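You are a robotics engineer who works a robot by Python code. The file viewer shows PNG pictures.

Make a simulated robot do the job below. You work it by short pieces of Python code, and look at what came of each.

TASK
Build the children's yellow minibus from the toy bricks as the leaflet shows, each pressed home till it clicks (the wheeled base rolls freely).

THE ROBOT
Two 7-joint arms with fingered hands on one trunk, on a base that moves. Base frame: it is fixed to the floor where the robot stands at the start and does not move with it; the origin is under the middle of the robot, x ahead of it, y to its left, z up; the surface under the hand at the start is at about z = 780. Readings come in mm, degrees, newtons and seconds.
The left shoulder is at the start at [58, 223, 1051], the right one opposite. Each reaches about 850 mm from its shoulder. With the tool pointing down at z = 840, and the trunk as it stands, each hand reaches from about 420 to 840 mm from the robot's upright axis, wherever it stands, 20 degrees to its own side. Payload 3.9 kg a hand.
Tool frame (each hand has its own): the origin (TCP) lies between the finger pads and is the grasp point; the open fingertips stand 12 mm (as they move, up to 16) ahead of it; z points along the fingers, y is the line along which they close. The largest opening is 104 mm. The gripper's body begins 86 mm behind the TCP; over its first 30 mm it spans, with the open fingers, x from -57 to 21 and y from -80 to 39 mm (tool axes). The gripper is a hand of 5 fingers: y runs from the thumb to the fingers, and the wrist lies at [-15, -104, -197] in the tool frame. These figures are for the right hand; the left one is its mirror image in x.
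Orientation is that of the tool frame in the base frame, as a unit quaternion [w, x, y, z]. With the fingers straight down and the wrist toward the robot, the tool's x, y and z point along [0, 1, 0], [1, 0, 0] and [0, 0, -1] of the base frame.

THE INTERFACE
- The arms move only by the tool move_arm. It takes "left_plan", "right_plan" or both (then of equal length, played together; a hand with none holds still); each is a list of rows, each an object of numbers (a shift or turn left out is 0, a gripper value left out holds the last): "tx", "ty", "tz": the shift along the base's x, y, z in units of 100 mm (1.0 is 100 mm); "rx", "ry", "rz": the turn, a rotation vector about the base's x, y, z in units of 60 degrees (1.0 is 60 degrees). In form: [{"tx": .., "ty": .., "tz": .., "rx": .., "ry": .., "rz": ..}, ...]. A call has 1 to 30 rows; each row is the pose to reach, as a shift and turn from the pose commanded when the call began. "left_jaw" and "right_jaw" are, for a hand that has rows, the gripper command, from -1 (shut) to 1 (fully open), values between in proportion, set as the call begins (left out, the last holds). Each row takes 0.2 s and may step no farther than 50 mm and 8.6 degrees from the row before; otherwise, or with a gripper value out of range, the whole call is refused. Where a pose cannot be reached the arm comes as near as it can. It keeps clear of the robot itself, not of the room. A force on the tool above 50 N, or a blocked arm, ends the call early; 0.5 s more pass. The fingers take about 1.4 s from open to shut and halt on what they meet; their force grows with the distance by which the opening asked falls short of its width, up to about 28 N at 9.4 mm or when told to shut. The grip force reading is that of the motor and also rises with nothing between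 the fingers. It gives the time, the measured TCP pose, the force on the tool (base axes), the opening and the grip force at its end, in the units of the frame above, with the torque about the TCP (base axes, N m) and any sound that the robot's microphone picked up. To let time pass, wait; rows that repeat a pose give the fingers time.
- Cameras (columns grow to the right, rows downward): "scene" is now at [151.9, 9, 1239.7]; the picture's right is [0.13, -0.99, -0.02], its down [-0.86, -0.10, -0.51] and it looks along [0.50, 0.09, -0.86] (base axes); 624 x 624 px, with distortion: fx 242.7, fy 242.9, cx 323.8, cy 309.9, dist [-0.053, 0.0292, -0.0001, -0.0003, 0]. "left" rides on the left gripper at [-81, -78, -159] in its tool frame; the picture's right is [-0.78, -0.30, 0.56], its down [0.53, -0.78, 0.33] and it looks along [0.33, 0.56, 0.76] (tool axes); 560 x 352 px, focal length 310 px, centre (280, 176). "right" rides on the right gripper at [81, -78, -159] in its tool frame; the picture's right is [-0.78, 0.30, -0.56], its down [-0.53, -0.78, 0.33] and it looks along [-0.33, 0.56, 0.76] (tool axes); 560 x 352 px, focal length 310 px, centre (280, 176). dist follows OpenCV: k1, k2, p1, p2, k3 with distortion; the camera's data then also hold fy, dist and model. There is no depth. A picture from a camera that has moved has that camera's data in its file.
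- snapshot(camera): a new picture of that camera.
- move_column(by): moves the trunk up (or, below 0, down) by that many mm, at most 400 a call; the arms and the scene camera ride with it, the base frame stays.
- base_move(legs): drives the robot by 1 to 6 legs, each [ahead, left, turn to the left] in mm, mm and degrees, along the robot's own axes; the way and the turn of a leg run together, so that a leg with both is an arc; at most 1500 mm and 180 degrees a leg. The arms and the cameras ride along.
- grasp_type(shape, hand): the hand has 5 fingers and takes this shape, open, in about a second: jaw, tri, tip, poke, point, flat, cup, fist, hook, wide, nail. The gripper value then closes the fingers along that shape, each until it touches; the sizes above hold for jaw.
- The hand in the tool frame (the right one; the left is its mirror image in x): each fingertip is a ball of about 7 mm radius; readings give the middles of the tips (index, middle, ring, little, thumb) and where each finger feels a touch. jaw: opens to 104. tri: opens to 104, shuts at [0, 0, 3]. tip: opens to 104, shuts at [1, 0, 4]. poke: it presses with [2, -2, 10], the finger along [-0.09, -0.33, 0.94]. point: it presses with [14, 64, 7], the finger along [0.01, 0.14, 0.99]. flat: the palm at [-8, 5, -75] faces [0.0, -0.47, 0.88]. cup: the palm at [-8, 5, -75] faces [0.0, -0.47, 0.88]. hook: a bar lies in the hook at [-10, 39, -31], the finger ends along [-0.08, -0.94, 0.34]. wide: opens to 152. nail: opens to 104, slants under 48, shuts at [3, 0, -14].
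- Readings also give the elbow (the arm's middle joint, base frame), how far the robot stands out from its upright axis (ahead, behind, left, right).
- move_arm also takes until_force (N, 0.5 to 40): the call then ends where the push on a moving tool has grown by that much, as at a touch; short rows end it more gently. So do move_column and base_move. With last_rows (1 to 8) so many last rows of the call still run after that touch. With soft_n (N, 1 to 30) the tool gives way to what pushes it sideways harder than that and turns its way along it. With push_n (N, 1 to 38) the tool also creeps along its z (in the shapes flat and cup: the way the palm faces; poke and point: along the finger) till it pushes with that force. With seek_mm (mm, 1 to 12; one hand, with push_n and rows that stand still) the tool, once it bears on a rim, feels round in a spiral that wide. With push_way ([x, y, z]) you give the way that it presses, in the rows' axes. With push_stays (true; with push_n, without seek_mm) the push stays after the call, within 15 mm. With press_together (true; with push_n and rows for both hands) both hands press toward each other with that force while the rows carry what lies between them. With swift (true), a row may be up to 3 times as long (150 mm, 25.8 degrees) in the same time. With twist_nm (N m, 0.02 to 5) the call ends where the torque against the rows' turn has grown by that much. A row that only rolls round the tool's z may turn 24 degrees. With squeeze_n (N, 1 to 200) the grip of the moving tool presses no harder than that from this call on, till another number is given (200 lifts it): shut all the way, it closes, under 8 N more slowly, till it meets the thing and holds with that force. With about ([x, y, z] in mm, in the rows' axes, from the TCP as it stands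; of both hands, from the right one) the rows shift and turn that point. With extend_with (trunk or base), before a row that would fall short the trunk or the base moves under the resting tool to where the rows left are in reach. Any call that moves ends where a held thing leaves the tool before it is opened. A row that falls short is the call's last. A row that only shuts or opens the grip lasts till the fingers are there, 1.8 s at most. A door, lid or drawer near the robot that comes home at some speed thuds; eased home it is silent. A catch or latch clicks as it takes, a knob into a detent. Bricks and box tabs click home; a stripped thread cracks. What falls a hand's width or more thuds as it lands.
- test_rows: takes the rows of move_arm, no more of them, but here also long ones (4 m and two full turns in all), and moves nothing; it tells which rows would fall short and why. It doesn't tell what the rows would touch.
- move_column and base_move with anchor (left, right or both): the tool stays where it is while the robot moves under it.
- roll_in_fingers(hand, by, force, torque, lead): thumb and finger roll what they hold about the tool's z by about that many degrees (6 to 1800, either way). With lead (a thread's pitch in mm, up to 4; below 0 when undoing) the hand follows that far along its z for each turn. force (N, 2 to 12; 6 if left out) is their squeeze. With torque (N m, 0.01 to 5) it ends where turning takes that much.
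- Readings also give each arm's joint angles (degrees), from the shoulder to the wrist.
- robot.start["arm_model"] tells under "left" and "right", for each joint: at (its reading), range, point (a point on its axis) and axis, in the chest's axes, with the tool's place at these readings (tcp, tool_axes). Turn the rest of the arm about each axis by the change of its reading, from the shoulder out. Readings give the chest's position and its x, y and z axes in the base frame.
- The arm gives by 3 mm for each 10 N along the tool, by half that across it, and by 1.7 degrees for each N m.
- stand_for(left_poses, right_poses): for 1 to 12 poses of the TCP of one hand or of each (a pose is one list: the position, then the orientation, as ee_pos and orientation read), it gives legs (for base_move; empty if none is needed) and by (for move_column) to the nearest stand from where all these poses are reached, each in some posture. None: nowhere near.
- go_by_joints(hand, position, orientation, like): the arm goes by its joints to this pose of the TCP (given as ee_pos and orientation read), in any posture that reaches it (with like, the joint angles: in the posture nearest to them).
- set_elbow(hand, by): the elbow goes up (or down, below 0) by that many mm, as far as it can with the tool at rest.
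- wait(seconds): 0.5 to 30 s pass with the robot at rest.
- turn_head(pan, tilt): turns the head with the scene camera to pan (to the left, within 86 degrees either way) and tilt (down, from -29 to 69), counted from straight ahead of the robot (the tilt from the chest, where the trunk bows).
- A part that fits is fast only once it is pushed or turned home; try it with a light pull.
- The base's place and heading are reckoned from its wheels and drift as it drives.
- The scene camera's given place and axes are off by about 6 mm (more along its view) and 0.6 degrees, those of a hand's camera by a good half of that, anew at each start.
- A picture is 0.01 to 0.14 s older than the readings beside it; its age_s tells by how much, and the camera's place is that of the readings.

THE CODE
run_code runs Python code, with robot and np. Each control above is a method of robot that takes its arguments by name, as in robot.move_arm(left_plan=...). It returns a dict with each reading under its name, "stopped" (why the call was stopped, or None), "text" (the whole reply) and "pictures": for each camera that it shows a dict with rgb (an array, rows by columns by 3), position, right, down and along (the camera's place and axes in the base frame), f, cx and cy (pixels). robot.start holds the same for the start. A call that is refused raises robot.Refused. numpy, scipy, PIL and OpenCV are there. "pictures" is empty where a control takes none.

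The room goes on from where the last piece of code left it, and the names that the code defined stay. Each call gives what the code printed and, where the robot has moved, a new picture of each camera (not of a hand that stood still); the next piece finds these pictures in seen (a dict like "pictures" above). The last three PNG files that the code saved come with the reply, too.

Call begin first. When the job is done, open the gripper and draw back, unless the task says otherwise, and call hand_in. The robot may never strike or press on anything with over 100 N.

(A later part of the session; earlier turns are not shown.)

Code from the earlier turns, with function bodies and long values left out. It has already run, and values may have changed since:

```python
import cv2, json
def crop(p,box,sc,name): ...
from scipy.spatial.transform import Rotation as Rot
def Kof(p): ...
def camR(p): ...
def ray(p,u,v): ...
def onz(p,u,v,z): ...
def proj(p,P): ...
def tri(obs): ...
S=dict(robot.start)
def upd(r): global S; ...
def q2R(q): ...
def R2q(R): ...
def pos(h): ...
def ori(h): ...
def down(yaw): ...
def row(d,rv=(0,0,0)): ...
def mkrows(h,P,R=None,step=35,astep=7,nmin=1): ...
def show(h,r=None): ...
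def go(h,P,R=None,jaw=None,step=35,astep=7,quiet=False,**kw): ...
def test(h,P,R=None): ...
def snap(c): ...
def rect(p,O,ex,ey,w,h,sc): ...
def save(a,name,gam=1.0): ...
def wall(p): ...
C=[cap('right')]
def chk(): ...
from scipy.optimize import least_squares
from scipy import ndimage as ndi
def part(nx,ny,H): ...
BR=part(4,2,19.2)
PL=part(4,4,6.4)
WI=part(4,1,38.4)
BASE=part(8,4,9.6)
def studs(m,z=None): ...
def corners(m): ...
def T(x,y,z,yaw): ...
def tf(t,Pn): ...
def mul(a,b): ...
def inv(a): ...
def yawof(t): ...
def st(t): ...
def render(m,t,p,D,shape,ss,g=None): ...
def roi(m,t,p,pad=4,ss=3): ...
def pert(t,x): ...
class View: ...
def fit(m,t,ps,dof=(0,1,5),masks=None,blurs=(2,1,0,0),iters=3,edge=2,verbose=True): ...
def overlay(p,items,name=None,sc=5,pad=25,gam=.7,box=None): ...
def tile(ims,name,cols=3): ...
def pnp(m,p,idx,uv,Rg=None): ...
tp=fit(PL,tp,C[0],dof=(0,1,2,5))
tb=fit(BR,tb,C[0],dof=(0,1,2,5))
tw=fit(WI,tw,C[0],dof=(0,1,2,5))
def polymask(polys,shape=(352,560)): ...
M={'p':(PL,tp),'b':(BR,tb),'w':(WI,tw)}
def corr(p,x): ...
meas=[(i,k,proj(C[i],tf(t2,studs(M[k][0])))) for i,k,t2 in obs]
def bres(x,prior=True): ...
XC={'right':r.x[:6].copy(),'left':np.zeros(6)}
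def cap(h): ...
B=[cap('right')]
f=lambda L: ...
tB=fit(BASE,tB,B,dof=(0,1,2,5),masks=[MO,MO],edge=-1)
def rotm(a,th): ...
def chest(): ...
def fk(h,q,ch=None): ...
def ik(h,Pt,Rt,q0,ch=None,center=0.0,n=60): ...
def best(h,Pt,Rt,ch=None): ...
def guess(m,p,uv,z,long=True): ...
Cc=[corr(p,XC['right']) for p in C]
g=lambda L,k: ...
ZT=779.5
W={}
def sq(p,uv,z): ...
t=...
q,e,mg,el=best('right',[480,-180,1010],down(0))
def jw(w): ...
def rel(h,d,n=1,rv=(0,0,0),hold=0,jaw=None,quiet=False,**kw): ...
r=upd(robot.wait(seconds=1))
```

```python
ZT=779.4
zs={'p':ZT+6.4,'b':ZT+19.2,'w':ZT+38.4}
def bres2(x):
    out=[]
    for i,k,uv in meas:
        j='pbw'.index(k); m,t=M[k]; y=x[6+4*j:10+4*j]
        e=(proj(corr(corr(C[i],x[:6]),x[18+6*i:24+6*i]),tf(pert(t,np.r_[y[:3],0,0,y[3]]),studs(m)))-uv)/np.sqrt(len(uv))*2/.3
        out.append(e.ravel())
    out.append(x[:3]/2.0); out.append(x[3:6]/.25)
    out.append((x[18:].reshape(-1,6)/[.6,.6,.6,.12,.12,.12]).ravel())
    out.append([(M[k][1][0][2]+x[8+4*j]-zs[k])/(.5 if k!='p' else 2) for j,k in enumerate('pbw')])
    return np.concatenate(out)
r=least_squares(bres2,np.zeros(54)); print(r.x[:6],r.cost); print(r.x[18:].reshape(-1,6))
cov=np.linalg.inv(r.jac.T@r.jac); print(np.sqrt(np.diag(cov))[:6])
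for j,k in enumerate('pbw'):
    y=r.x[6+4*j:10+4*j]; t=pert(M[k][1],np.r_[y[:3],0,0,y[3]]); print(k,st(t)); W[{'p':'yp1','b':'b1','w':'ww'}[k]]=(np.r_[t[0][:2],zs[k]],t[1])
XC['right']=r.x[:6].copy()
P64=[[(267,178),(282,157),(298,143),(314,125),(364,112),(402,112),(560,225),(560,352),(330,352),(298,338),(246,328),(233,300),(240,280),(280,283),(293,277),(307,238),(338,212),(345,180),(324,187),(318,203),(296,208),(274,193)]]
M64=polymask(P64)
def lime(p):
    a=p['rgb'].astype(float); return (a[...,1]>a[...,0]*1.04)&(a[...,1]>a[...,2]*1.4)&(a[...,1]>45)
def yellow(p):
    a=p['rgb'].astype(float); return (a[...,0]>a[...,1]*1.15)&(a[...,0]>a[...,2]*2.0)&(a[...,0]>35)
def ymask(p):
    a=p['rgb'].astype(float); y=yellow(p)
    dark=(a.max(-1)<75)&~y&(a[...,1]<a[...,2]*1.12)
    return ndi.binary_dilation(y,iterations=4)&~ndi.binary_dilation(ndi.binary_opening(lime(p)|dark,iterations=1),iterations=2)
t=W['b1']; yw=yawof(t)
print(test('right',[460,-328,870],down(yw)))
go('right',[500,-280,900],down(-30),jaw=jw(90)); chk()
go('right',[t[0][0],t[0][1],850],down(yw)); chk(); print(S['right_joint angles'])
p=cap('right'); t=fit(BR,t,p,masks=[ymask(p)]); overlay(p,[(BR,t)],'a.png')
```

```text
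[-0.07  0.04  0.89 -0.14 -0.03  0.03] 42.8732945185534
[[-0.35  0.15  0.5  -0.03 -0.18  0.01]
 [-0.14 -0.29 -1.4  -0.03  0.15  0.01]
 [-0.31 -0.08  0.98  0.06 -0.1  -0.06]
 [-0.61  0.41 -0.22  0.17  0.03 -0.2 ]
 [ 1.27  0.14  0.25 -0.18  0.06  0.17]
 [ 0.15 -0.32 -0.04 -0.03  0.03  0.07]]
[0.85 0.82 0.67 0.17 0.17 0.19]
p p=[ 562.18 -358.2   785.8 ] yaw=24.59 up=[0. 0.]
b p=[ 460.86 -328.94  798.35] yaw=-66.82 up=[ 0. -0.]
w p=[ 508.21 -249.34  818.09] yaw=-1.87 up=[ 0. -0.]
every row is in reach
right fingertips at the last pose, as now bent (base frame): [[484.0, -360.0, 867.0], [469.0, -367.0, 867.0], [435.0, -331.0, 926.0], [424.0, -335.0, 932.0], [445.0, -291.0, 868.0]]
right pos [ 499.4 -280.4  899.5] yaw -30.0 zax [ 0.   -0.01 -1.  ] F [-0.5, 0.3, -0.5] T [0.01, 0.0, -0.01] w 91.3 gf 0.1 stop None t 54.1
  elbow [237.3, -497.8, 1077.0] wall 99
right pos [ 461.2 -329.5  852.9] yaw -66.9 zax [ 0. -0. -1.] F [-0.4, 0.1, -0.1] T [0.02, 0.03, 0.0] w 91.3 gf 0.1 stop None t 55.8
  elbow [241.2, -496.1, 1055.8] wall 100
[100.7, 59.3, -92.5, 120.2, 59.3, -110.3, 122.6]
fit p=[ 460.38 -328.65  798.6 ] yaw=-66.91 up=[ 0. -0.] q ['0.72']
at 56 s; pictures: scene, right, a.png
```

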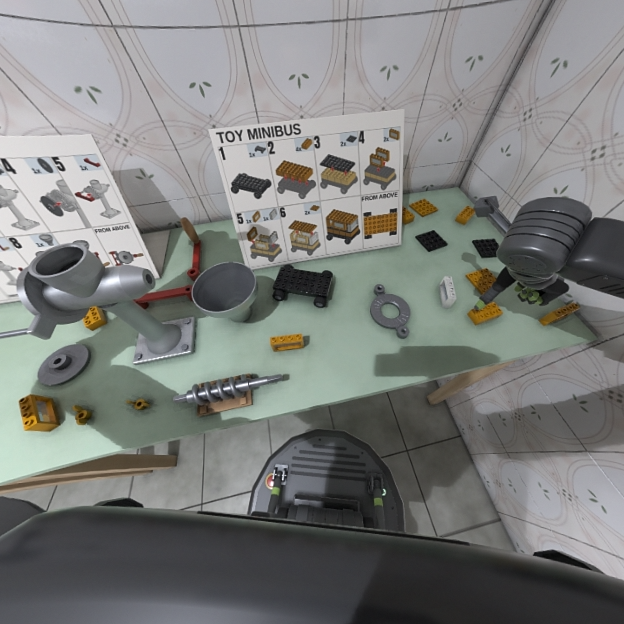

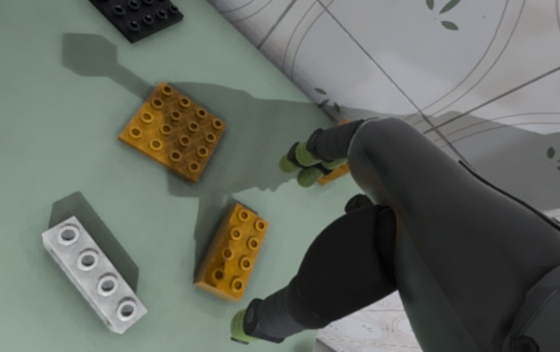

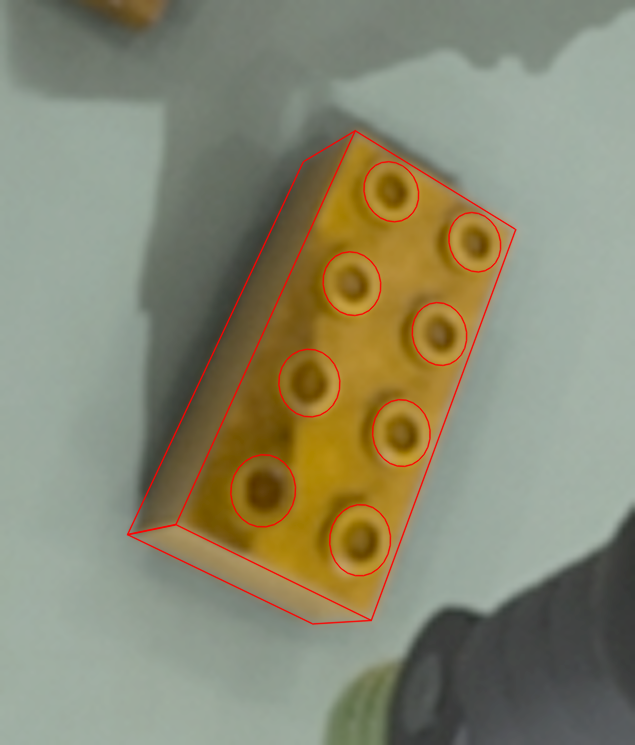

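```python
def touch(h):
    return [l for l in S['text'].split('\n') if l.startswith(h+'_touch') or 'sound' in l or 'click' in l or 'heard' in l]
go('right',[t[0][0],t[0][1],810],down(yawof(t)),jaw=jw(84))
go('right',[t[0][0],t[0][1],795],down(yawof(t)),step=5,until_force=4)
p=cap('right'); t=fit(BR,t,p,masks=[ymask(p)]); i1=overlay(p,[(BR,t)],sc=4)
r=rel('right',[0,0,0],hold=3,jaw=-1); print(S['right_fingertips'])
p=cap('right'); t=fit(BR,t,p,masks=[ymask(p)]); i2=overlay(p,[(BR,t)],sc=4)
r=rel('right',[0,0,60],n=4)
def toolT(p): return (p['tp'],p['tR'])
gr=mul(inv(toolT(p)),t)
p=cap('right'); t=fit(BR,mul(toolT(p),gr),p,dof=range(6),masks=[ymask(p)]); i3=overlay(p,[(BR,t)],sc=4)
gr=mul(inv(toolT(p)),t); print(gr[0],gr[1].as_matrix())
tile([i1,i2,i3],'a.png')
```

```text
right pos [ 461.9 -326.6  811.5] yaw -66.8 zax [ 0.01  0.01 -1.  ] F [0.2, 0.4, 8.8] T [0.33, 0.13, -0.01] w 86.7 gf 0.1 stop None t 56.8
right pos [ 460.7 -328.4  810.6] yaw -66.7 zax [ 0.    0.01 -1.  ] F [-0.5, 0.0, 1.6] T [0.03, -0.02, 0.02] w 84.0 gf 0.1 stop stopped in row 3 (right hand): the force on the tool changed by as much as was asked; the commanded pose now lies on the row's line, as far along as the tool got t 57.8
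fit p=[ 457.23 -325.81  798.6 ] yaw=-67.57 up=[ 0. -0.] q ['0.17']
right pos [ 460.9 -328.7  810.1] yaw -66.8 zax [ 0.  0. -1.] F [0.1, 1.0, 2.9] T [0.06, 0.01, -0.03] w 49.4 gf 4.7 stop None t 61.5
    ['right_touch: [[8.2, 8.2, 10.7], -, -, -, [0.4, -51.9, 7.0]]']
[[8.8, 6.9, 4.1], [-8.8, 10.1, 2.4], [-24.8, -7.1, -55.0], [-35.6, -8.2, -61.5], [-1.0, -56.0, 2.1]]
fit p=[ 457.14 -322.31  798.6 ] yaw=-69.25 up=[ 0. -0.] q ['0.17']
right pos [ 460.6 -328.6  830.1] yaw -66.8 zax [-0. -0. -1.] F [-1.1, 0.1, 0.6] T [0.01, -0.01, -0.01] w 36.4 gf 0.0 stop stopped in row 3 (right hand): the held thing left the tool; the commanded pose is now the measured one t 62.5
    ['stopped in row 3 (right hand): the held thing left the tool; the commanded pose is now the measured one']
fit p=[ 452.58 -325.53  809.84] yaw=-76.45 up=[16.47 -8.26] q ['0.26']
[-6.13 -5.97 20.28] [[-0.16  0.96  0.21]
 [ 0.96  0.11  0.25]
 [ 0.21  0.24 -0.95]]
at 63 s; pictures: scene, right, a.png
```

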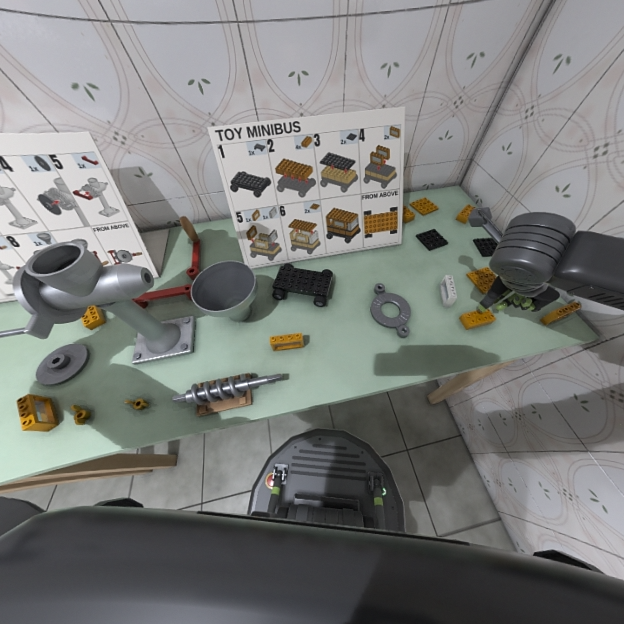

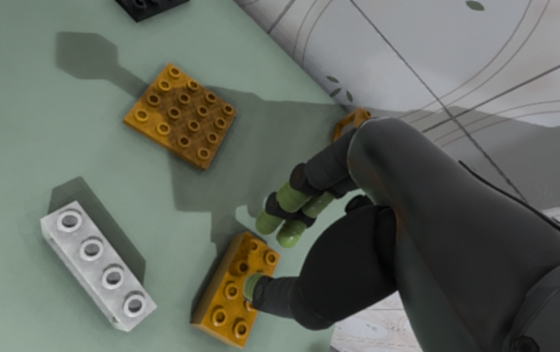

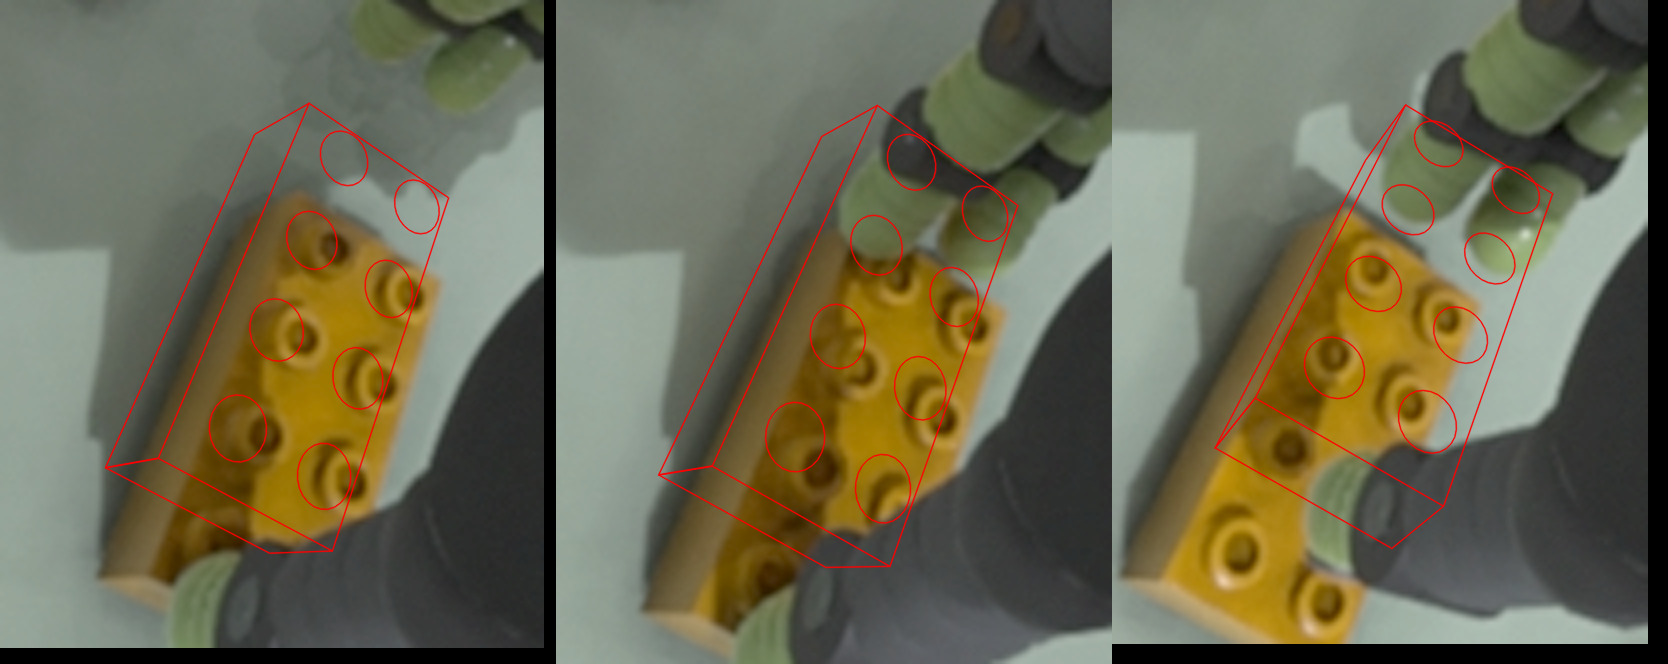

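```python
print(S['right_joint angles'],S['right_elbow'])
rel('right',[0,0,25],n=4)
rel('right',[0,0,0],hold=2,jaw=jw(90)); print(S['right_fingertips'])
print(S['right_joint angles'],S['right_elbow'])
p=cap('right')
def autoy(m,p,near,zt,yaw0,rad=45):
    # initial guess from the yellow blob's centroid
    lab,n=ndi.label(ndi.binary_closing(yellow(p),iterations=2)); best_=None
    for k in range(1,n+1):
        vv,uu=np.nonzero(lab==k)
        if len(vv)<150: continue
        c=onz(p,uu.mean(),vv.mean(),zt-m['H']*.35); d=np.linalg.norm(c[:2]-np.array(near)[:2])
        if best_ is None or d<best_[0]: best_=(d,c,k)
    print('blob',best_[0],best_[1]); return T(best_[1][0],best_[1][1],zt,yaw0)
t=autoy(BR,p,[450,-305],ZT+19.2,-70)
t=fit(BR,t,p,masks=[ymask(p)],blurs=(4,3,2,1,0,0)); overlay(p,[(BR,t)],'a.png')
```

```text
[98.8, 59.3, -93.9, 120.5, 57.5, -108.7, 123.9] [240.3, -492.3, 1049.5]
right pos [ 459.5 -328.5  855. ] yaw -66.8 zax [ 0.  0. -1.] F [-0.1, 0.5, -0.7] T [0.0, 0.0, 0.06] w 0.0 gf 27.9 stop None t 65.2
right pos [ 459.4 -328.4  854.9] yaw -66.8 zax [ 0.  0. -1.] F [0.1, 0.2, -0.5] T [-0.04, 0.05, 0.0] w 91.0 gf 0.1 stop None t 66.7
[[8.2, 51.5, 3.3], [-8.3, 53.0, 5.1], [-25.1, -7.3, -55.3], [-36.0, -7.4, -61.5], [-1.4, -53.1, 2.6]]
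[103.0, 59.3, -93.9, 120.8, 60.8, -110.4, 123.0] [243.2, -495.6, 1061.9]
blob 7.43255377389319 [ 443.08 -302.3   791.88]
fit p=[ 443.18 -304.54  798.6 ] yaw=-71.10 up=[ 0. -0.] q ['0.71']
at 67 s; pictures: scene, right, a.png
```

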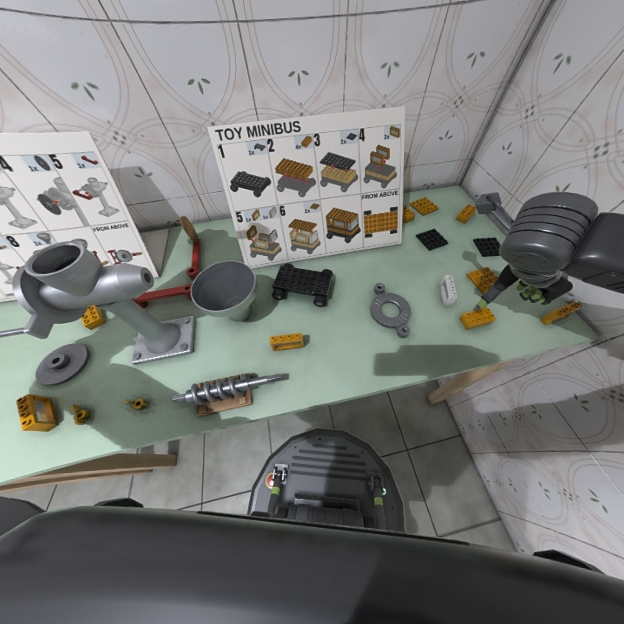

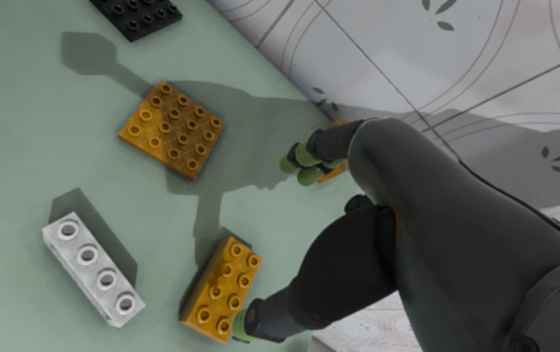

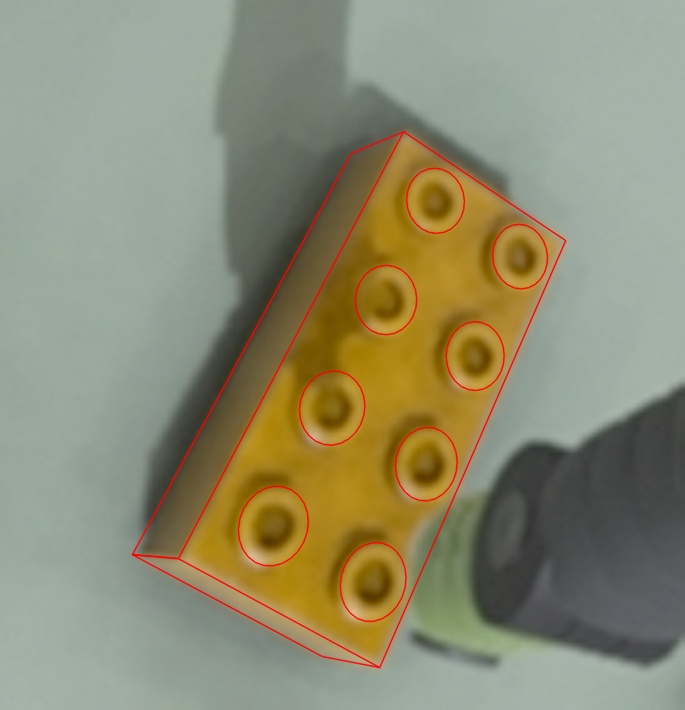

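```python
def goa(h,P,R,step=25,astep=6,tol=1.0,**kw):
    r=go(h,P,R,step=step,astep=astep,quiet=True,**kw)
    for k in range(2):
        if r['stopped']: break
        upd(robot.wait(seconds=.5))
        if np.linalg.norm(pos(h)-P)<tol and np.degrees((R*ori(h).inv()).magnitude())<.5: break
        if np.linalg.norm(pos(h)-P)>12: print('FELL SHORT'); break
        r=go(h,P,R,quiet=True)
    show(h); return r
goa('right',np.r_[t[0][:2],850],down(yawof(t)),step=10); print(S['right_joint angles'],S['chest position'])
r=go('right',np.r_[t[0][:2],822],down(yawof(t)),step=5,until_force=3); print(S['right_joint angles'],S['chest position'])
p=cap('right'); t=fit(BR,t,p,masks=[ymask(p)]); i1=overlay(p,[(BR,t)],sc=4)
r=go('right',np.r_[t[0][:2],795],down(yawof(t)),step=4,until_force=3); print(S['right_joint angles'],S['chest position'])
p=cap('right'); t=fit(BR,t,p,masks=[ymask(p)]); i2=overlay(p,[(BR,t)],sc=4)
tile([i1,i2],'a.png')
```

```text
right pos [ 442.5 -304.7  849.9] yaw -71.0 zax [-0. -0. -1.] F [-0.8, -0.4, 0.6] T [-0.04, -0.02, -0.02] w 91.0 gf 0.1 stop None t 68.2
[106.9, 55.3, -99.3, 122.9, 66.1, -112.3, 134.1] [19.7, 0.3, 1057.9]
right pos [ 444.4 -305.   821.4] yaw -71.0 zax [-0. -0. -1.] F [0.8, -0.2, -0.8] T [-0.01, 0.01, 0.0] w 91.0 gf 0.1 stop None t 69.9
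[109.7, 53.5, -109.5, 121.9, 65.0, -105.4, 137.7] [18.7, -0.6, 1060.3]
fit p=[ 442.73 -303.91  798.6 ] yaw=-71.11 up=[ 0. -0.] q ['0.69']
right pos [ 443.4 -302.9  795.3] yaw -71.0 zax [ 0.  0. -1.] F [0.8, -0.2, -1.2] T [0.01, 0.02, -0.02] w 91.0 gf 0.1 stop None t 71.8
[106.3, 53.3, -110.5, 121.7, 61.7, -103.2, 139.7] [18.5, -0.5, 1060.3]
fit p=[ 442.81 -305.17  798.6 ] yaw=-70.99 up=[ 0. -0.] q ['0.62']
at 72 s; pictures: scene, right, a.png
```

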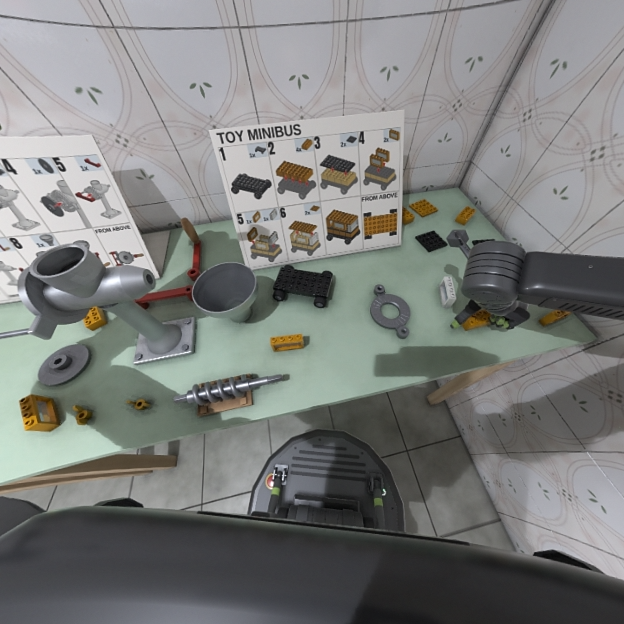

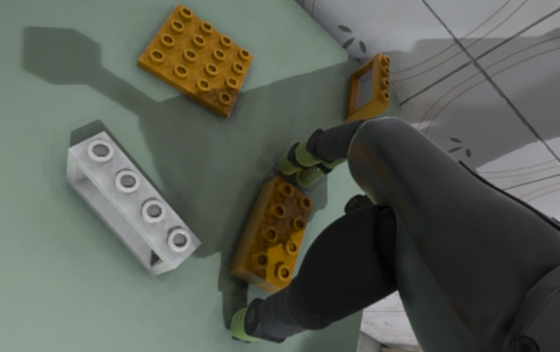

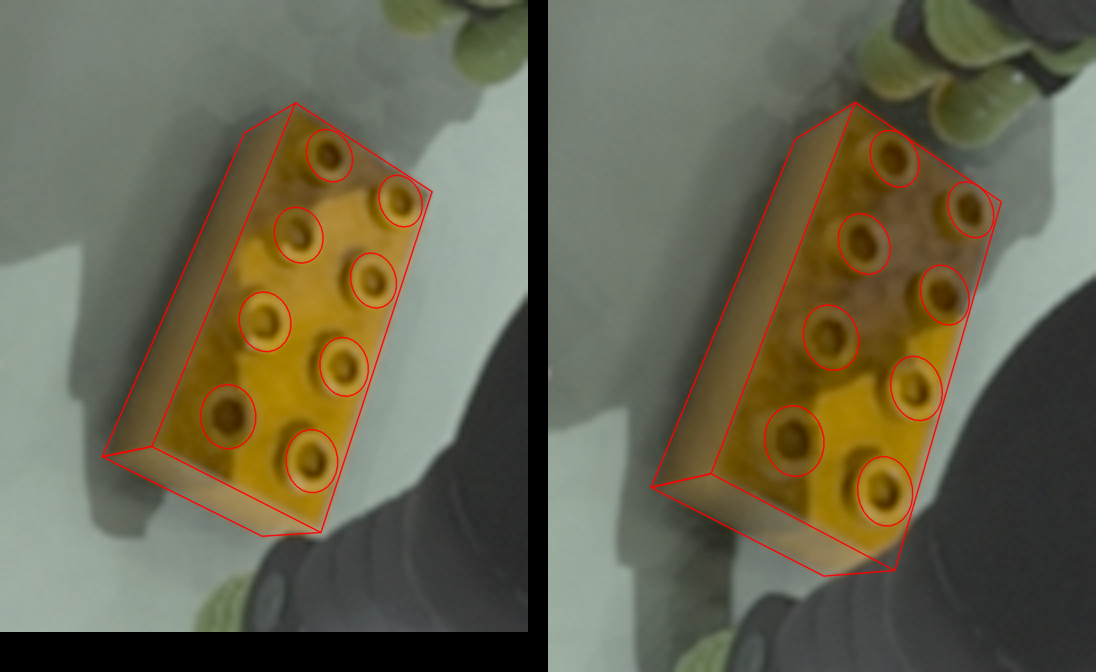

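```python
def sg(gr):
    Mx=gr[1].as_matrix()
    return 'in tool: p=%s xaxis=%s up=%s'%(gr[0],Mx[:,0].round(3),np.degrees(Mx[:2,2]))
rel('right',np.r_[(t[0]-pos('right'))[:2],0],n=2)
r=rel('right',[0,0,0],hold=3,jaw=-1); print(S['right_fingertips'])
p=cap('right'); t=fit(BR,t,p,masks=[ymask(p)]); i2=overlay(p,[(BR,t)],sc=4)
gr=mul(inv(toolT(p)),t); print(sg(gr))
r=rel('right',[0,0,70],n=9)
p=cap('right'); t=fit(BR,mul(toolT(p),gr),p,dof=range(6),masks=[ymask(p)]); i3=overlay(p,[(BR,t)],sc=4)
gr=mul(inv(toolT(p)),t); print(sg(gr))
tile([i2,i3],'a.png')
```

```text
right pos [ 442.4 -305.9  795.5] yaw -71.0 zax [ 0.    0.01 -1.  ] F [-0.7, -0.1, -0.1] T [0.01, 0.03, -0.03] w 91.0 gf 0.1 stop None t 72.5
right pos [ 442.5 -305.8  795.4] yaw -71.0 zax [ 0.    0.01 -1.  ] F [-0.2, -0.7, 0.2] T [0.01, -0.02, 0.03] w 51.4 gf 28.0 stop None t 74.9
    ['right_touch: [[9.1, 31.4, 4.1], [-7.4, 31.2, 4.5], -, -, [0.2, -32.2, 2.8]]']
[[9.0, 35.8, 3.2], [-8.8, 35.8, 3.1], [-25.2, -6.6, -60.7], [-36.5, -8.2, -66.9], [-0.4, -37.7, 3.5]]
fit p=[ 442.96 -304.99  798.6 ] yaw=-71.48 up=[ 0. -0.] q ['0.63']
in tool: p=[ 0.72 -0.63 -3.19] xaxis=[-0.01  1.   -0.01] up=[ 0.28 -0.3 ]
right pos [ 443.6 -306.   865.4] yaw -71.0 zax [ 0.    0.01 -1.  ] F [0.0, -0.2, 1.0] T [0.02, -0.01, 0.0] w 51.3 gf 27.9 stop None t 77.2
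    ['right_touch: [[8.9, 32.7, 4.2], [-8.1, 31.1, 4.6], -, -, [0.1, -32.4, 2.8]]']
fit p=[ 442.67 -306.87  864.9 ] yaw=-70.52 up=[-0.49  2.54] q ['0.75']
in tool: p=[-1.16  0.52  0.49] xaxis=[ 0.01  1.   -0.05] up=[ 0.64 -2.86]
at 77 s; pictures: scene, right, a.png
```

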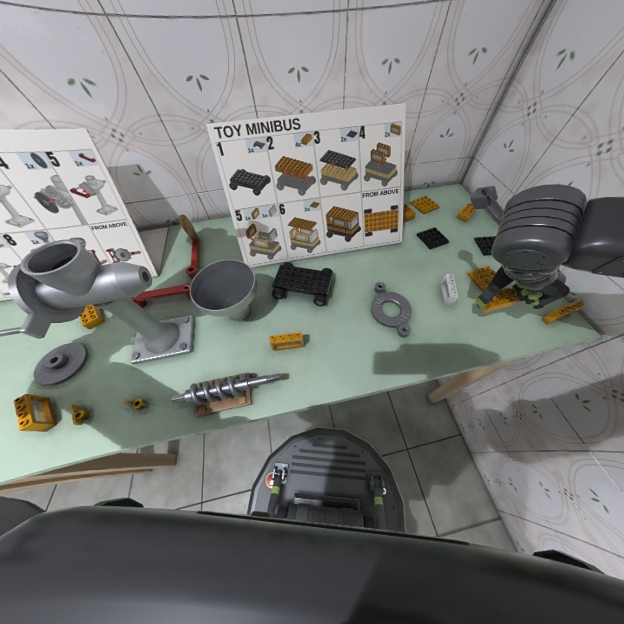

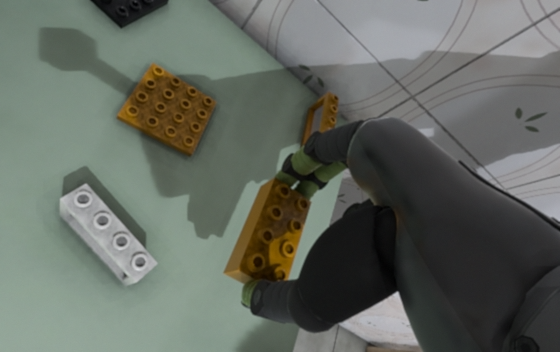

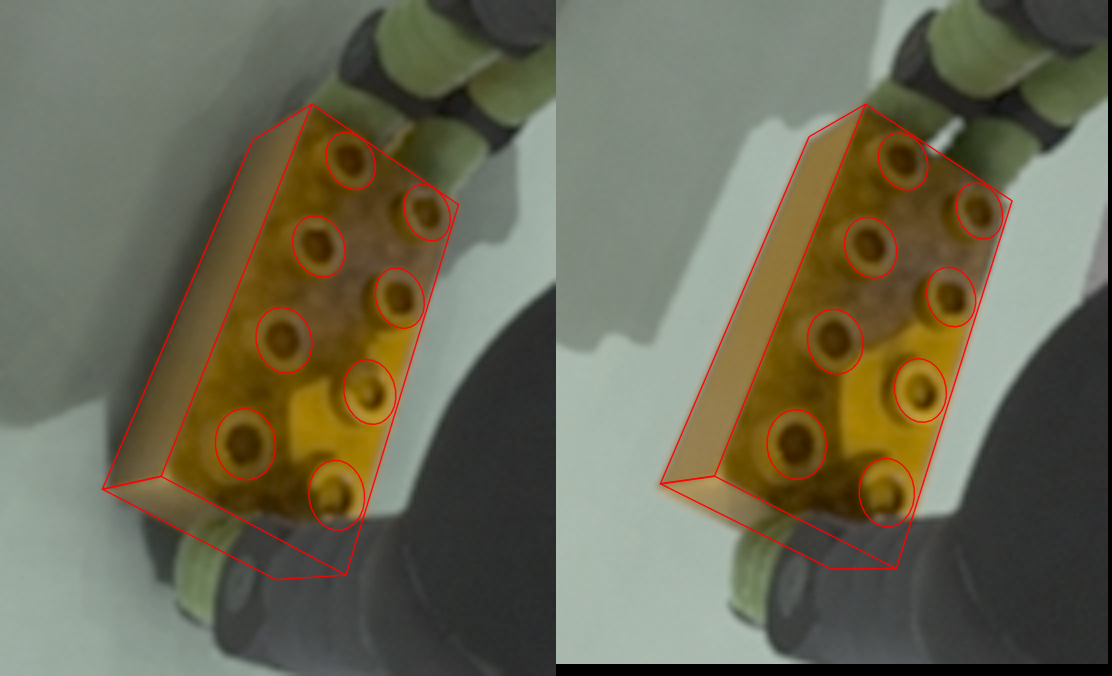

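```python
gr=(np.array([0.72,-0.63,-3.19]),Rot.from_matrix(np.array([[0,1,0],[1,0,0],[0,0,-1.]]).T)*Rot.from_euler('z',-0.5,degrees=True))
def silmask(m,t,p,d=3):
    uv=proj(p,tf(t,np.vstack([corners(m),studs(m)])))
    k=np.zeros(p['rgb'].shape[:2],'u1'); cv2.fillConvexPoly(k,cv2.convexHull(np.round(uv).astype('i4')),1)
    return ndi.binary_dilation(k>0,iterations=d)
def slot(tB,x,y,ztop,yaw=0): return mul(tB,T(x,y,ztop,yaw))
def toolfor(tgt,gr,dz=0):
    tt=mul(tgt,inv(gr)); return tt[0]+[0,0,dz],tt[1]
print(st(tB))
tg=slot(tB,-48,0,19.2,90); Pt,Rt=toolfor(tg,gr); print(st(tg),Pt,Rt.as_matrix())
go('right',[470,-230,905],down(-40),step=25,astep=5); chk()
go('right',[500,60,905],Rt,step=25,astep=5); chk(); print(S['right_joint angles'])
goa('right',np.array([500,50,870]),Rt,step=10)
p=cap('right'); B.append(p)
tb_=fit(BR,mul(toolT(p),gr),p,masks=[ymask(p)]); print(sg(mul(inv(toolT(p)),tb_)))
mk=M64&~silmask(BR,tb_,p); p['mask']=mk
t1=fit(BASE,tB,p,dof=(0,1,2,5),edge=-1); t2=fit(BASE,tB,p,edge=-1)
overlay(p,[(BR,tb_),(BASE,t2)],'a.png',sc=4,gam=.5)
```

```text
p=[506.46  86.8  811.83] yaw=-97.73 up=[ 0. -0.]
p=[512.91 134.36 831.03] yaw=-7.73 up=[ 0. -0.] [513.45 133.57 827.84] [[ 0.13  0.99 -0.  ]
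 [ 0.99 -0.13  0.  ]
 [ 0.   -0.   -1.  ]]
right pos [ 470.2 -229.3  905. ] yaw -40.2 zax [-0. -0. -1.] F [-0.5, 0.7, -0.6] T [0.0, 0.02, 0.0] w 51.3 gf 28.3 stop None t 79.1
  elbow [272.5, -451.4, 1142.1] wall 133
right pos [499.4  59.9 903.6] yaw -7.4 zax [-0.    0.01 -1.  ] F [0.4, 0.3, -0.2] T [0.01, 0.0, 0.02] w 51.2 gf 28.3 stop None t 81.9
  elbow [370.4, -243.1, 1151.3] wall 305
[117.3, 7.0, -100.3, 99.4, 69.7, -85.3, 101.9]
right pos [502.2  51.9 872.5] yaw -7.4 zax [ 0.01  0.01 -1.  ] F [0.1, 0.7, 0.1] T [0.02, -0.02, 0.02] w 51.2 gf 27.8 stop None t 85.4
fit p=[501.33  53.68 875.69] yaw=-7.89 up=[-0.34 -0.3 ] q ['0.55']
in tool: p=[ 1.68 -1.08 -3.19] xaxis=[-0.01  1.   -0.  ] up=[ 0. -0.]
fit p=[506.75  86.61 811.23] yaw=-97.48 up=[ 0. -0.] q ['0.75']
fit p=[506.5   86.7  811.83] yaw=-97.50 up=[ 0. -0.] q ['0.75']
at 85 s; pictures: scene, right, a.png
```

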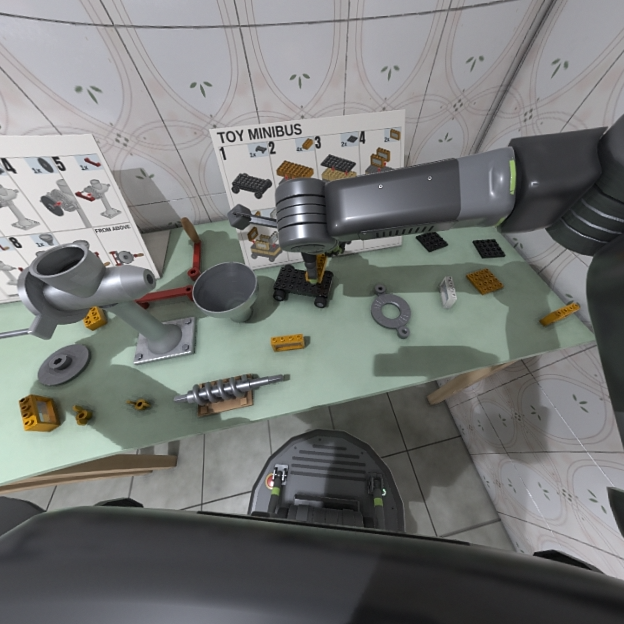

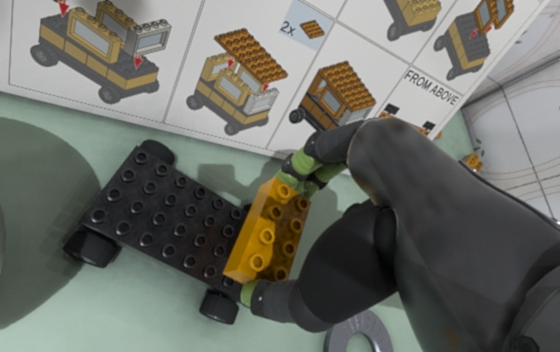

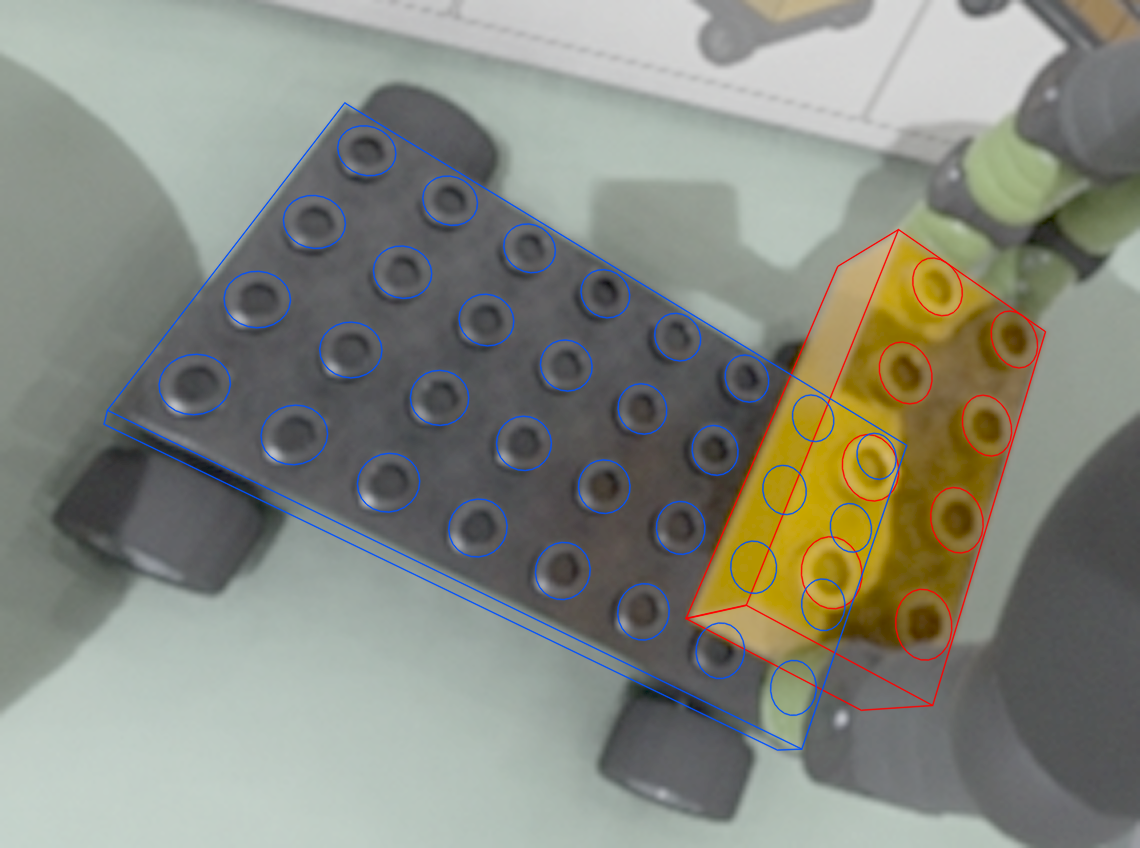

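```python
L=[]
for k in range(4):
    upd(robot.wait(seconds=.5)); q=robot.snapshot(camera='right')['pictures']['right']
    mt=mul(inv((pos('right'),ori('right'))),(q['position'],Rot.from_matrix(camR(q)))); L.append(mt)
    print(pos('right'),q['position'],mt[0],mt[1].as_rotvec(degrees=True),S['chest position'])
for q in C:
    mt=mul(inv(toolT(q)),(q['position'],Rot.from_matrix(camR(q)))); print(mt[0],mt[1].as_rotvec(degrees=True))
for h in ('right','left'):
    q=robot.start['pictures'][h]; mt=mul(inv((np.array(robot.start[h+'_ee_pos']),q2R(robot.start[h+'_orientation']))),(q['position'],Rot.from_matrix(camR(q)))); print(h,mt[0],mt[1].as_rotvec(degrees=True))
```

```text
[501.9  51.6 872.1] [ 434.   141.8 1029.1] [  81.2   -78.51 -156.96] [-38.69  38.56 143.56] [19.0, 2.8, 1060.0]
[501.9  51.6 872.1] [ 434.   141.8 1029.1] [  81.2   -78.51 -156.96] [-38.69  38.57 143.57] [19.0, 2.8, 1060.0]
[502.   51.6 872.1] [ 434.   141.7 1029.2] [  81.09  -78.6  -157.07] [-38.69  38.57 143.57] [19.0, 2.8, 1060.0]
[501.9  51.6 872.1] [ 434.   141.7 1029.2] [  81.1   -78.5  -157.06] [-38.69  38.57 143.57] [19.0, 2.8, 1060.0]
[  79.89  -78.97 -159.54] [-38.38  38.65 143.8 ]
[  81.57  -79.34 -158.44] [-38.63  38.55 143.46]
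[  80.15  -77.79 -158.96] [-38.57  38.49 143.67]
[  81.74  -79.33 -157.15] [-38.79  38.56 143.6 ]
[  82.5   -76.44 -158.  ] [-38.5   38.49 143.65]
[  81.62  -77.69 -157.38] [-38.74  38.44 143.75]
right [  82.47  -79.33 -159.2 ] [-38.39  38.61 143.8 ]
left [ -80.25  -79.65 -158.1 ] [ -38.5  -38.7 -143.7]
at 87 s; pictures: scene
```

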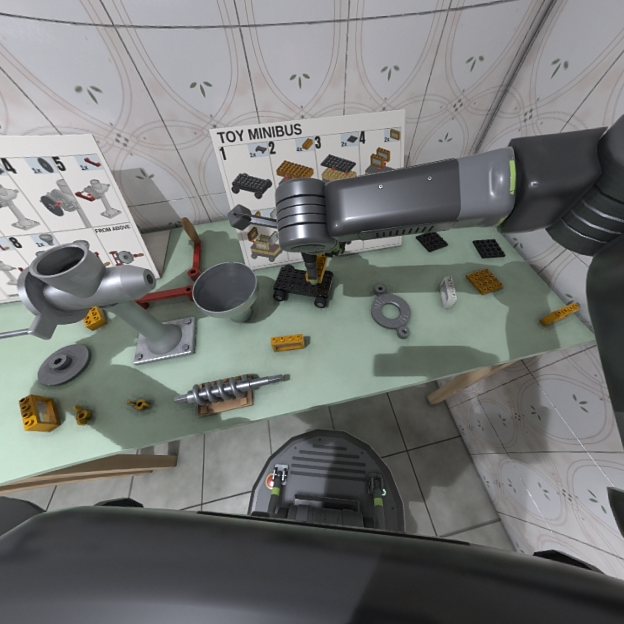

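```python
MT={'right':(np.array([81.2,-78.4,-158.6]),Rot.from_rotvec([-38.55,38.54,143.68],degrees=True)),'left':(np.array([-81.2,-78.4,-158.6]),Rot.from_rotvec([-38.55,-38.54,-143.68],degrees=True))}
E={}
def ereset(h): E[h]=dict(p=pos(h).copy(),R=ori(h),v=np.full(3,.6),vr=.03,fresh=True)
def kal(h,p,R,rv=.55,rr=.025):
    e=E[h]
    if np.linalg.norm(p-e['p'])>5: print('  (pose off by',p-e['p'],')'); e['v'][:]=100
    k=e['v']/(e['v']+rv); e['p']=e['p']+k*(p-e['p']); e['v']=e['v']*(1-k)
    d=(R*e['R'].inv()).as_rotvec(degrees=True)
    if np.linalg.norm(d)>1.5: print('  (turn off by',d,')'); e['vr']=10
    k=e['vr']/(e['vr']+rr); e['R']=Rot.from_rotvec(d*k,degrees=True)*e['R']; e['vr']*=1-k
ereset('right'); ereset('left')
def ep(h): return E[h]['p'].copy()
def eR(h): return E[h]['R']
def eT(h): return (ep(h),eR(h))
def extra(h,r):
    out=[l for l in r['text'].split('\n') if not any(l.startswith(k) for k in ('time_s','left_','right_','trunk travel','robot x','stands out','chest','head pan','left joints','right joints'))]
    out+=[l for l in r['text'].split('\n') if l.startswith(h+'_touch')]
    return out
def show(h,r=None):
    R=eR(h).as_matrix()
    print(h,'est',ep(h),'read',pos(h),'yaw %.1f'%np.degrees(np.arctan2(R[1,1],R[0,1])),'F',S[h+'_force'],'T',S[h+'_ft_torque'],'w',S[h+'_grip_width'],'gf',S[h+'_gripper_force'],'t',S['time_s'])
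    if r is not None:
        x=extra(h,r)
        if x: print('     ',x)
def rel(h,d,n=1,rv=(0,0,0),hold=0,jaw=None,quiet=False,**kw):
    d=np.array(d,float); rv=np.array(rv,float)
    rows=[row(d*(i+1)/n,rv*(i+1)/n) for i in range(n)]; rows+=[rows[-1]]*hold
    a={h+'_plan':rows}
    if jaw is not None: a[h+'_jaw']=jaw
    r=upd(robot.move_arm(**a,**kw)); e=E[h]; L=np.linalg.norm(d)
    if r['stopped'] and ('measured one' in r['stopped'] or 'as far along' not in r['stopped']):
        ereset(h)
    else:
        fr=1.
        if r['stopped']:
            fr=np.clip((pos(h)-e['p'])@d/max(L*L,1e-6),0,1) if L>.5 else 1; e['v']+=(d/max(L,1e-6))**2*2
        e['p']=e['p']+d*fr; e['R']=Rot.from_rotvec(rv*fr,degrees=True)*e['R']
        if L>0 or np.any(rv): 
            e['v']+=.03+(L*.004)**2+(np.linalg.norm(rv)*.02)**2; e['vr']+=.002+(L*.0007)**2+(np.linalg.norm(rv)*.004)**2
        if 'push_n' in kw: e['v']+=[.3,.3,100]
        if 'soft_n' in kw or 'seek_mm' in kw or 'extend_with' in kw: e['v']+=5; e['vr']+=.2
        if L>0 or np.any(rv) or 'push_n' in kw: kal(h,pos(h),ori(h)); e['fresh']=True
    if not quiet or r['stopped']: show(h,r)
    return r
def go(h,P,R=None,jaw=None,step=25,astep=5,quiet=False,**kw):
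    while True:
        d=np.array(P,float)-ep(h); rv=np.zeros(3) if R is None else (R*eR(h).inv()).as_rotvec(degrees=True)
        n=int(max(1,np.ceil(np.linalg.norm(d)/step),np.ceil(np.linalg.norm(rv)/astep)))
        if n<=30: return rel(h,d,n,rv,jaw=jaw,quiet=quiet,**kw)
        r=rel(h,d*28/n,28,rv*28/n,jaw=jaw,quiet=True,**kw)
        if r['stopped'] or np.linalg.norm(np.array(P)-ep(h))>np.linalg.norm(d)*(1-28/n)+8: show(h,r); return r
def cap(h,raw=False):
    p=robot.snapshot(camera=h)['pictures'][h]
    if h=='scene': return p
    tt=mul((p['position'],Rot.from_matrix(camR(p))),inv(MT[h]))
    if E[h]['fresh']: kal(h,*tt); E[h]['fresh']=False
    if not raw: tt=eT(h)
    c=mul(tt,MT[h]); p=dict(p); p['position']=c[0]; p['right'],p['down'],p['along']=c[1].as_matrix().T
    p=corr(p,XC[h]); p['tp'],p['tR']=tt
    return p
def test(h,P,R=None):
    d=np.array(P,float)-ep(h); rv=np.zeros(3) if R is None else (R*eR(h).inv()).as_rotvec(degrees=True)
    n=int(max(1,np.ceil(np.linalg.norm(d)/50),np.ceil(np.linalg.norm(rv)/10)))
    return robot.test_rows(**{h+'_plan':[row(d*(i+1)/n,rv*(i+1)/n) for i in range(n)]})['text'].split('\n')[0]
def held(m,h,p,gr,dof=(0,1,5),mask=None,**kw):
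    t=fit(m,mul(toolT(p),gr),p,dof=dof,masks=[ymask(p) if mask is None else mask],verbose=False,**kw); g2=mul(inv(toolT(p)),t); print('held',sg(g2)); return t,g2
tB=T(506.5,86.7,811.6,-97.6)
p=cap('right'); tb_,gr=held(BR,'right',p,gr)
for yy in (-16,):
    Pt,Rt=toolfor(slot(tB,yy,0,19.2,90),gr,25); go('right',Pt,Rt,step=12)
    p=cap('right'); tb_,gr=held(BR,'right',p,gr); mk=M64&~silmask(BR,tb_,p)
    t1=fit(BASE,tB,p,dof=(0,1,2,5),edge=-1,masks=[mk]); t2=fit(BASE,tB,p,edge=-1,masks=[mk])
i1=overlay(p,[(BR,tb_),(BASE,t2)],sc=3,gam=.5)
Pt,Rt=toolfor(slot(t2,-48,0,19.2,90),gr,25); r=go('right',Pt,Rt,step=8,until_force=4)
p=cap('right'); tb_,gr=held(BR,'right',p,gr); mk=M64&~silmask(BR,tb_,p)
t3=fit(BASE,t2,p,edge=-1,masks=[mk])
i2=overlay(p,[(BR,tb_),(BASE,t3)],sc=3,gam=.5); tile([i1,i2],'a.png')
```

```text
held in tool: p=[ 1.21 -0.5  -3.19] xaxis=[-0.01  1.   -0.  ] up=[ 0. -0.]
right est [509.1  101.3  852.45] read [509.3 101.3 852.2] yaw -7.0 F [-0.4, 0.4, 0.0] T [0.03, 0.0, 0.01] w 51.2 gf 28.3 t 89.0
      ['right_touch: [[9.2, 32.0, 4.6], [-7.1, 32.8, 3.6], -, -, [0.0, -32.0, 2.6]]']
held in tool: p=[ 1.12 -0.49 -3.19] xaxis=[-0.01  1.   -0.  ] up=[ 0. -0.]
fit p=[505.83  86.26 812.5 ] yaw=-97.57 up=[ 0. -0.] q ['0.74']
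fit p=[506.19  86.01 811.6 ] yaw=-97.54 up=[ 0. -0.] q ['0.75']
right est [512.69 132.41 852.47] read [512.3 132.4 852.1] yaw -6.9 F [-0.3, -0.5, 0.6] T [-0.03, 0.01, -0.01] w 50.9 gf 27.6 t 90.8
      ['right_touch: [[8.0, 30.9, 4.4], [-8.4, 32.7, 4.1], -, -, [-0.3, -32.1, 3.2]]']
held in tool: p=[ 0.81 -0.49 -3.19] xaxis=[0.01 1.   0.  ] up=[-0.  0.]
fit p=[498.65  83.92 811.6 ] yaw=-104.32 up=[ 0. -0.] q ['0.28']
at 91 s; pictures: scene, right, a.png
```

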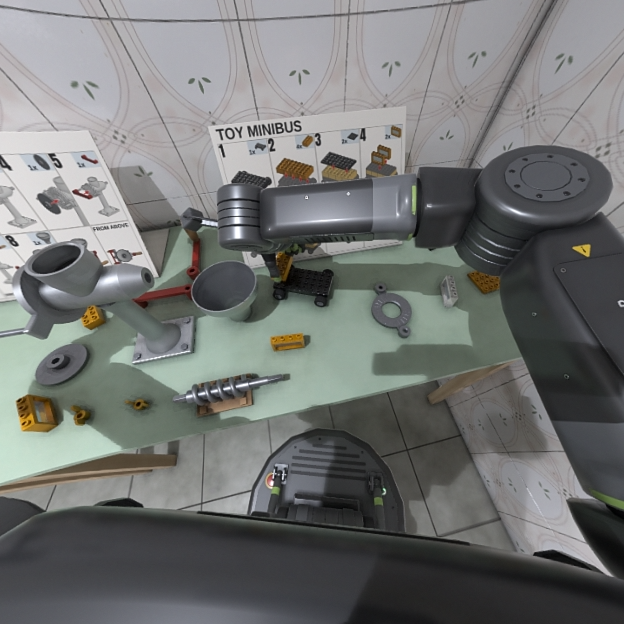

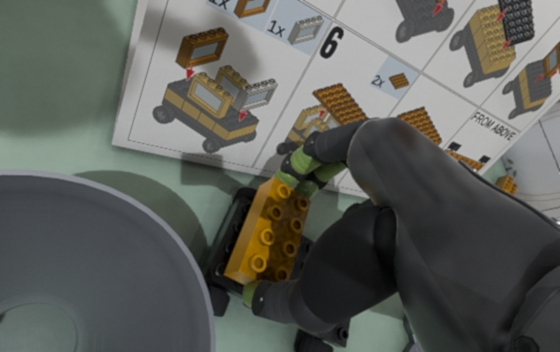

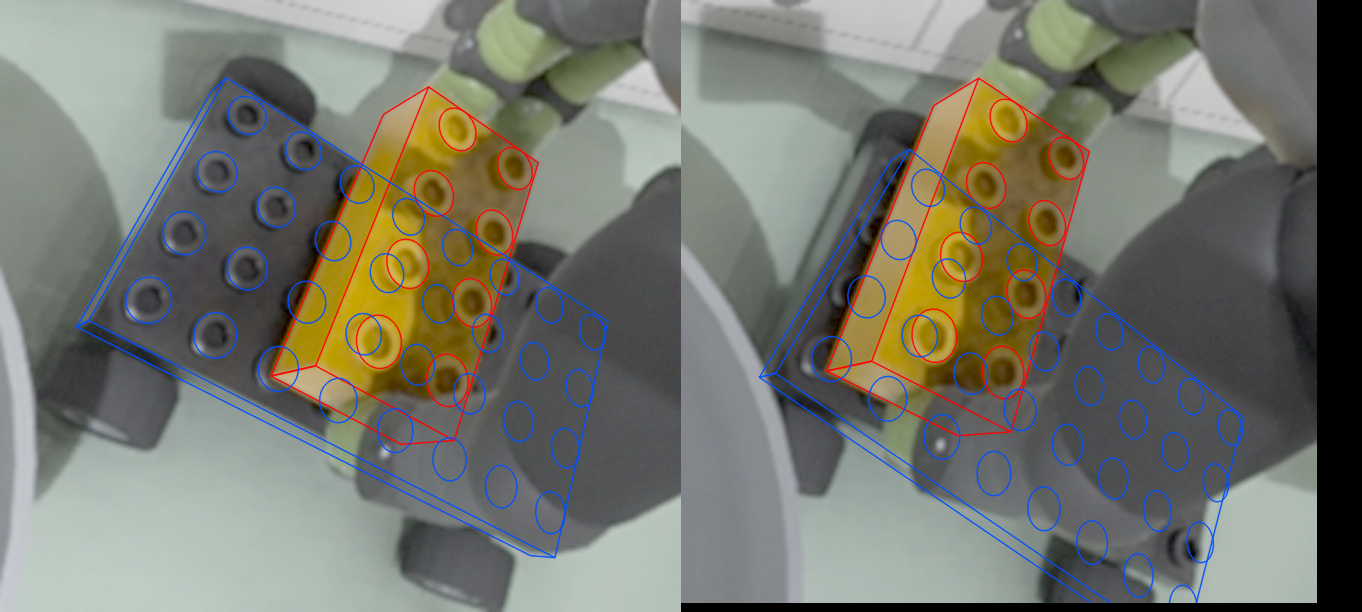

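```python
tB=T(506.3,86.3,811.6,-97.55)
gr=(np.array([1.05,-0.5,-3.19]),Rot.from_matrix(np.array([[0,1,0],[1,0,0],[0,0,-1.]]).T)*Rot.from_euler('z',-0.2,degrees=True))
Pt,Rt=toolfor(slot(tB,-48,0,19.2,90),gr,0); print(Pt)
r=go('right',Pt+[0,0,8],Rt,step=4,until_force=4)
p=cap('right'); i1=overlay(p,[(BR,mul(toolT(p),gr)),(BASE,tB)],sc=4,gam=.5,box=(180,150,380,352))
r=rel('right',[0,0,-10],n=12,until_force=4)
p=cap('right'); i2=overlay(p,[(BR,mul(toolT(p),gr)),(BASE,tB)],sc=4,gam=.5,box=(180,150,380,352))
print('above seat',ep('right')[2]-Pt[2])
tile([i1,i2],'a.png')
```

```text
[512.97 132.78 827.61]
right est [513.08 132.76 835.65] read [513.5 132.7 835.8] yaw -7.3 F [0.7, -0.2, 0.8] T [0.04, -0.01, -0.01] w 51.1 gf 27.9 t 92.2
      ['right_touch: [[9.0, 32.2, 4.0], [-7.5, 31.0, 3.5], -, -, [0.7, -32.6, 3.0]]']
right est [513.19 132.81 831.2 ] read [513.7 133.8 831.2] yaw -7.4 F [1.4, -0.2, 1.4] T [-0.01, 0.09, -0.01] w 51.3 gf 28.3 t 94.5
      ["stopped in row 9 (right hand): the force on the tool changed by as much as was asked; the commanded pose now lies on the row's line, as far along as the tool got", 'right_touch: [[7.4, 31.9, 3.5], [-8.2, 31.1, 3.7], -, -, [0.9, -32.4, 2.2]]']
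above seat 3.3192762693082614
at 95 s; pictures: scene, right, a.png
```

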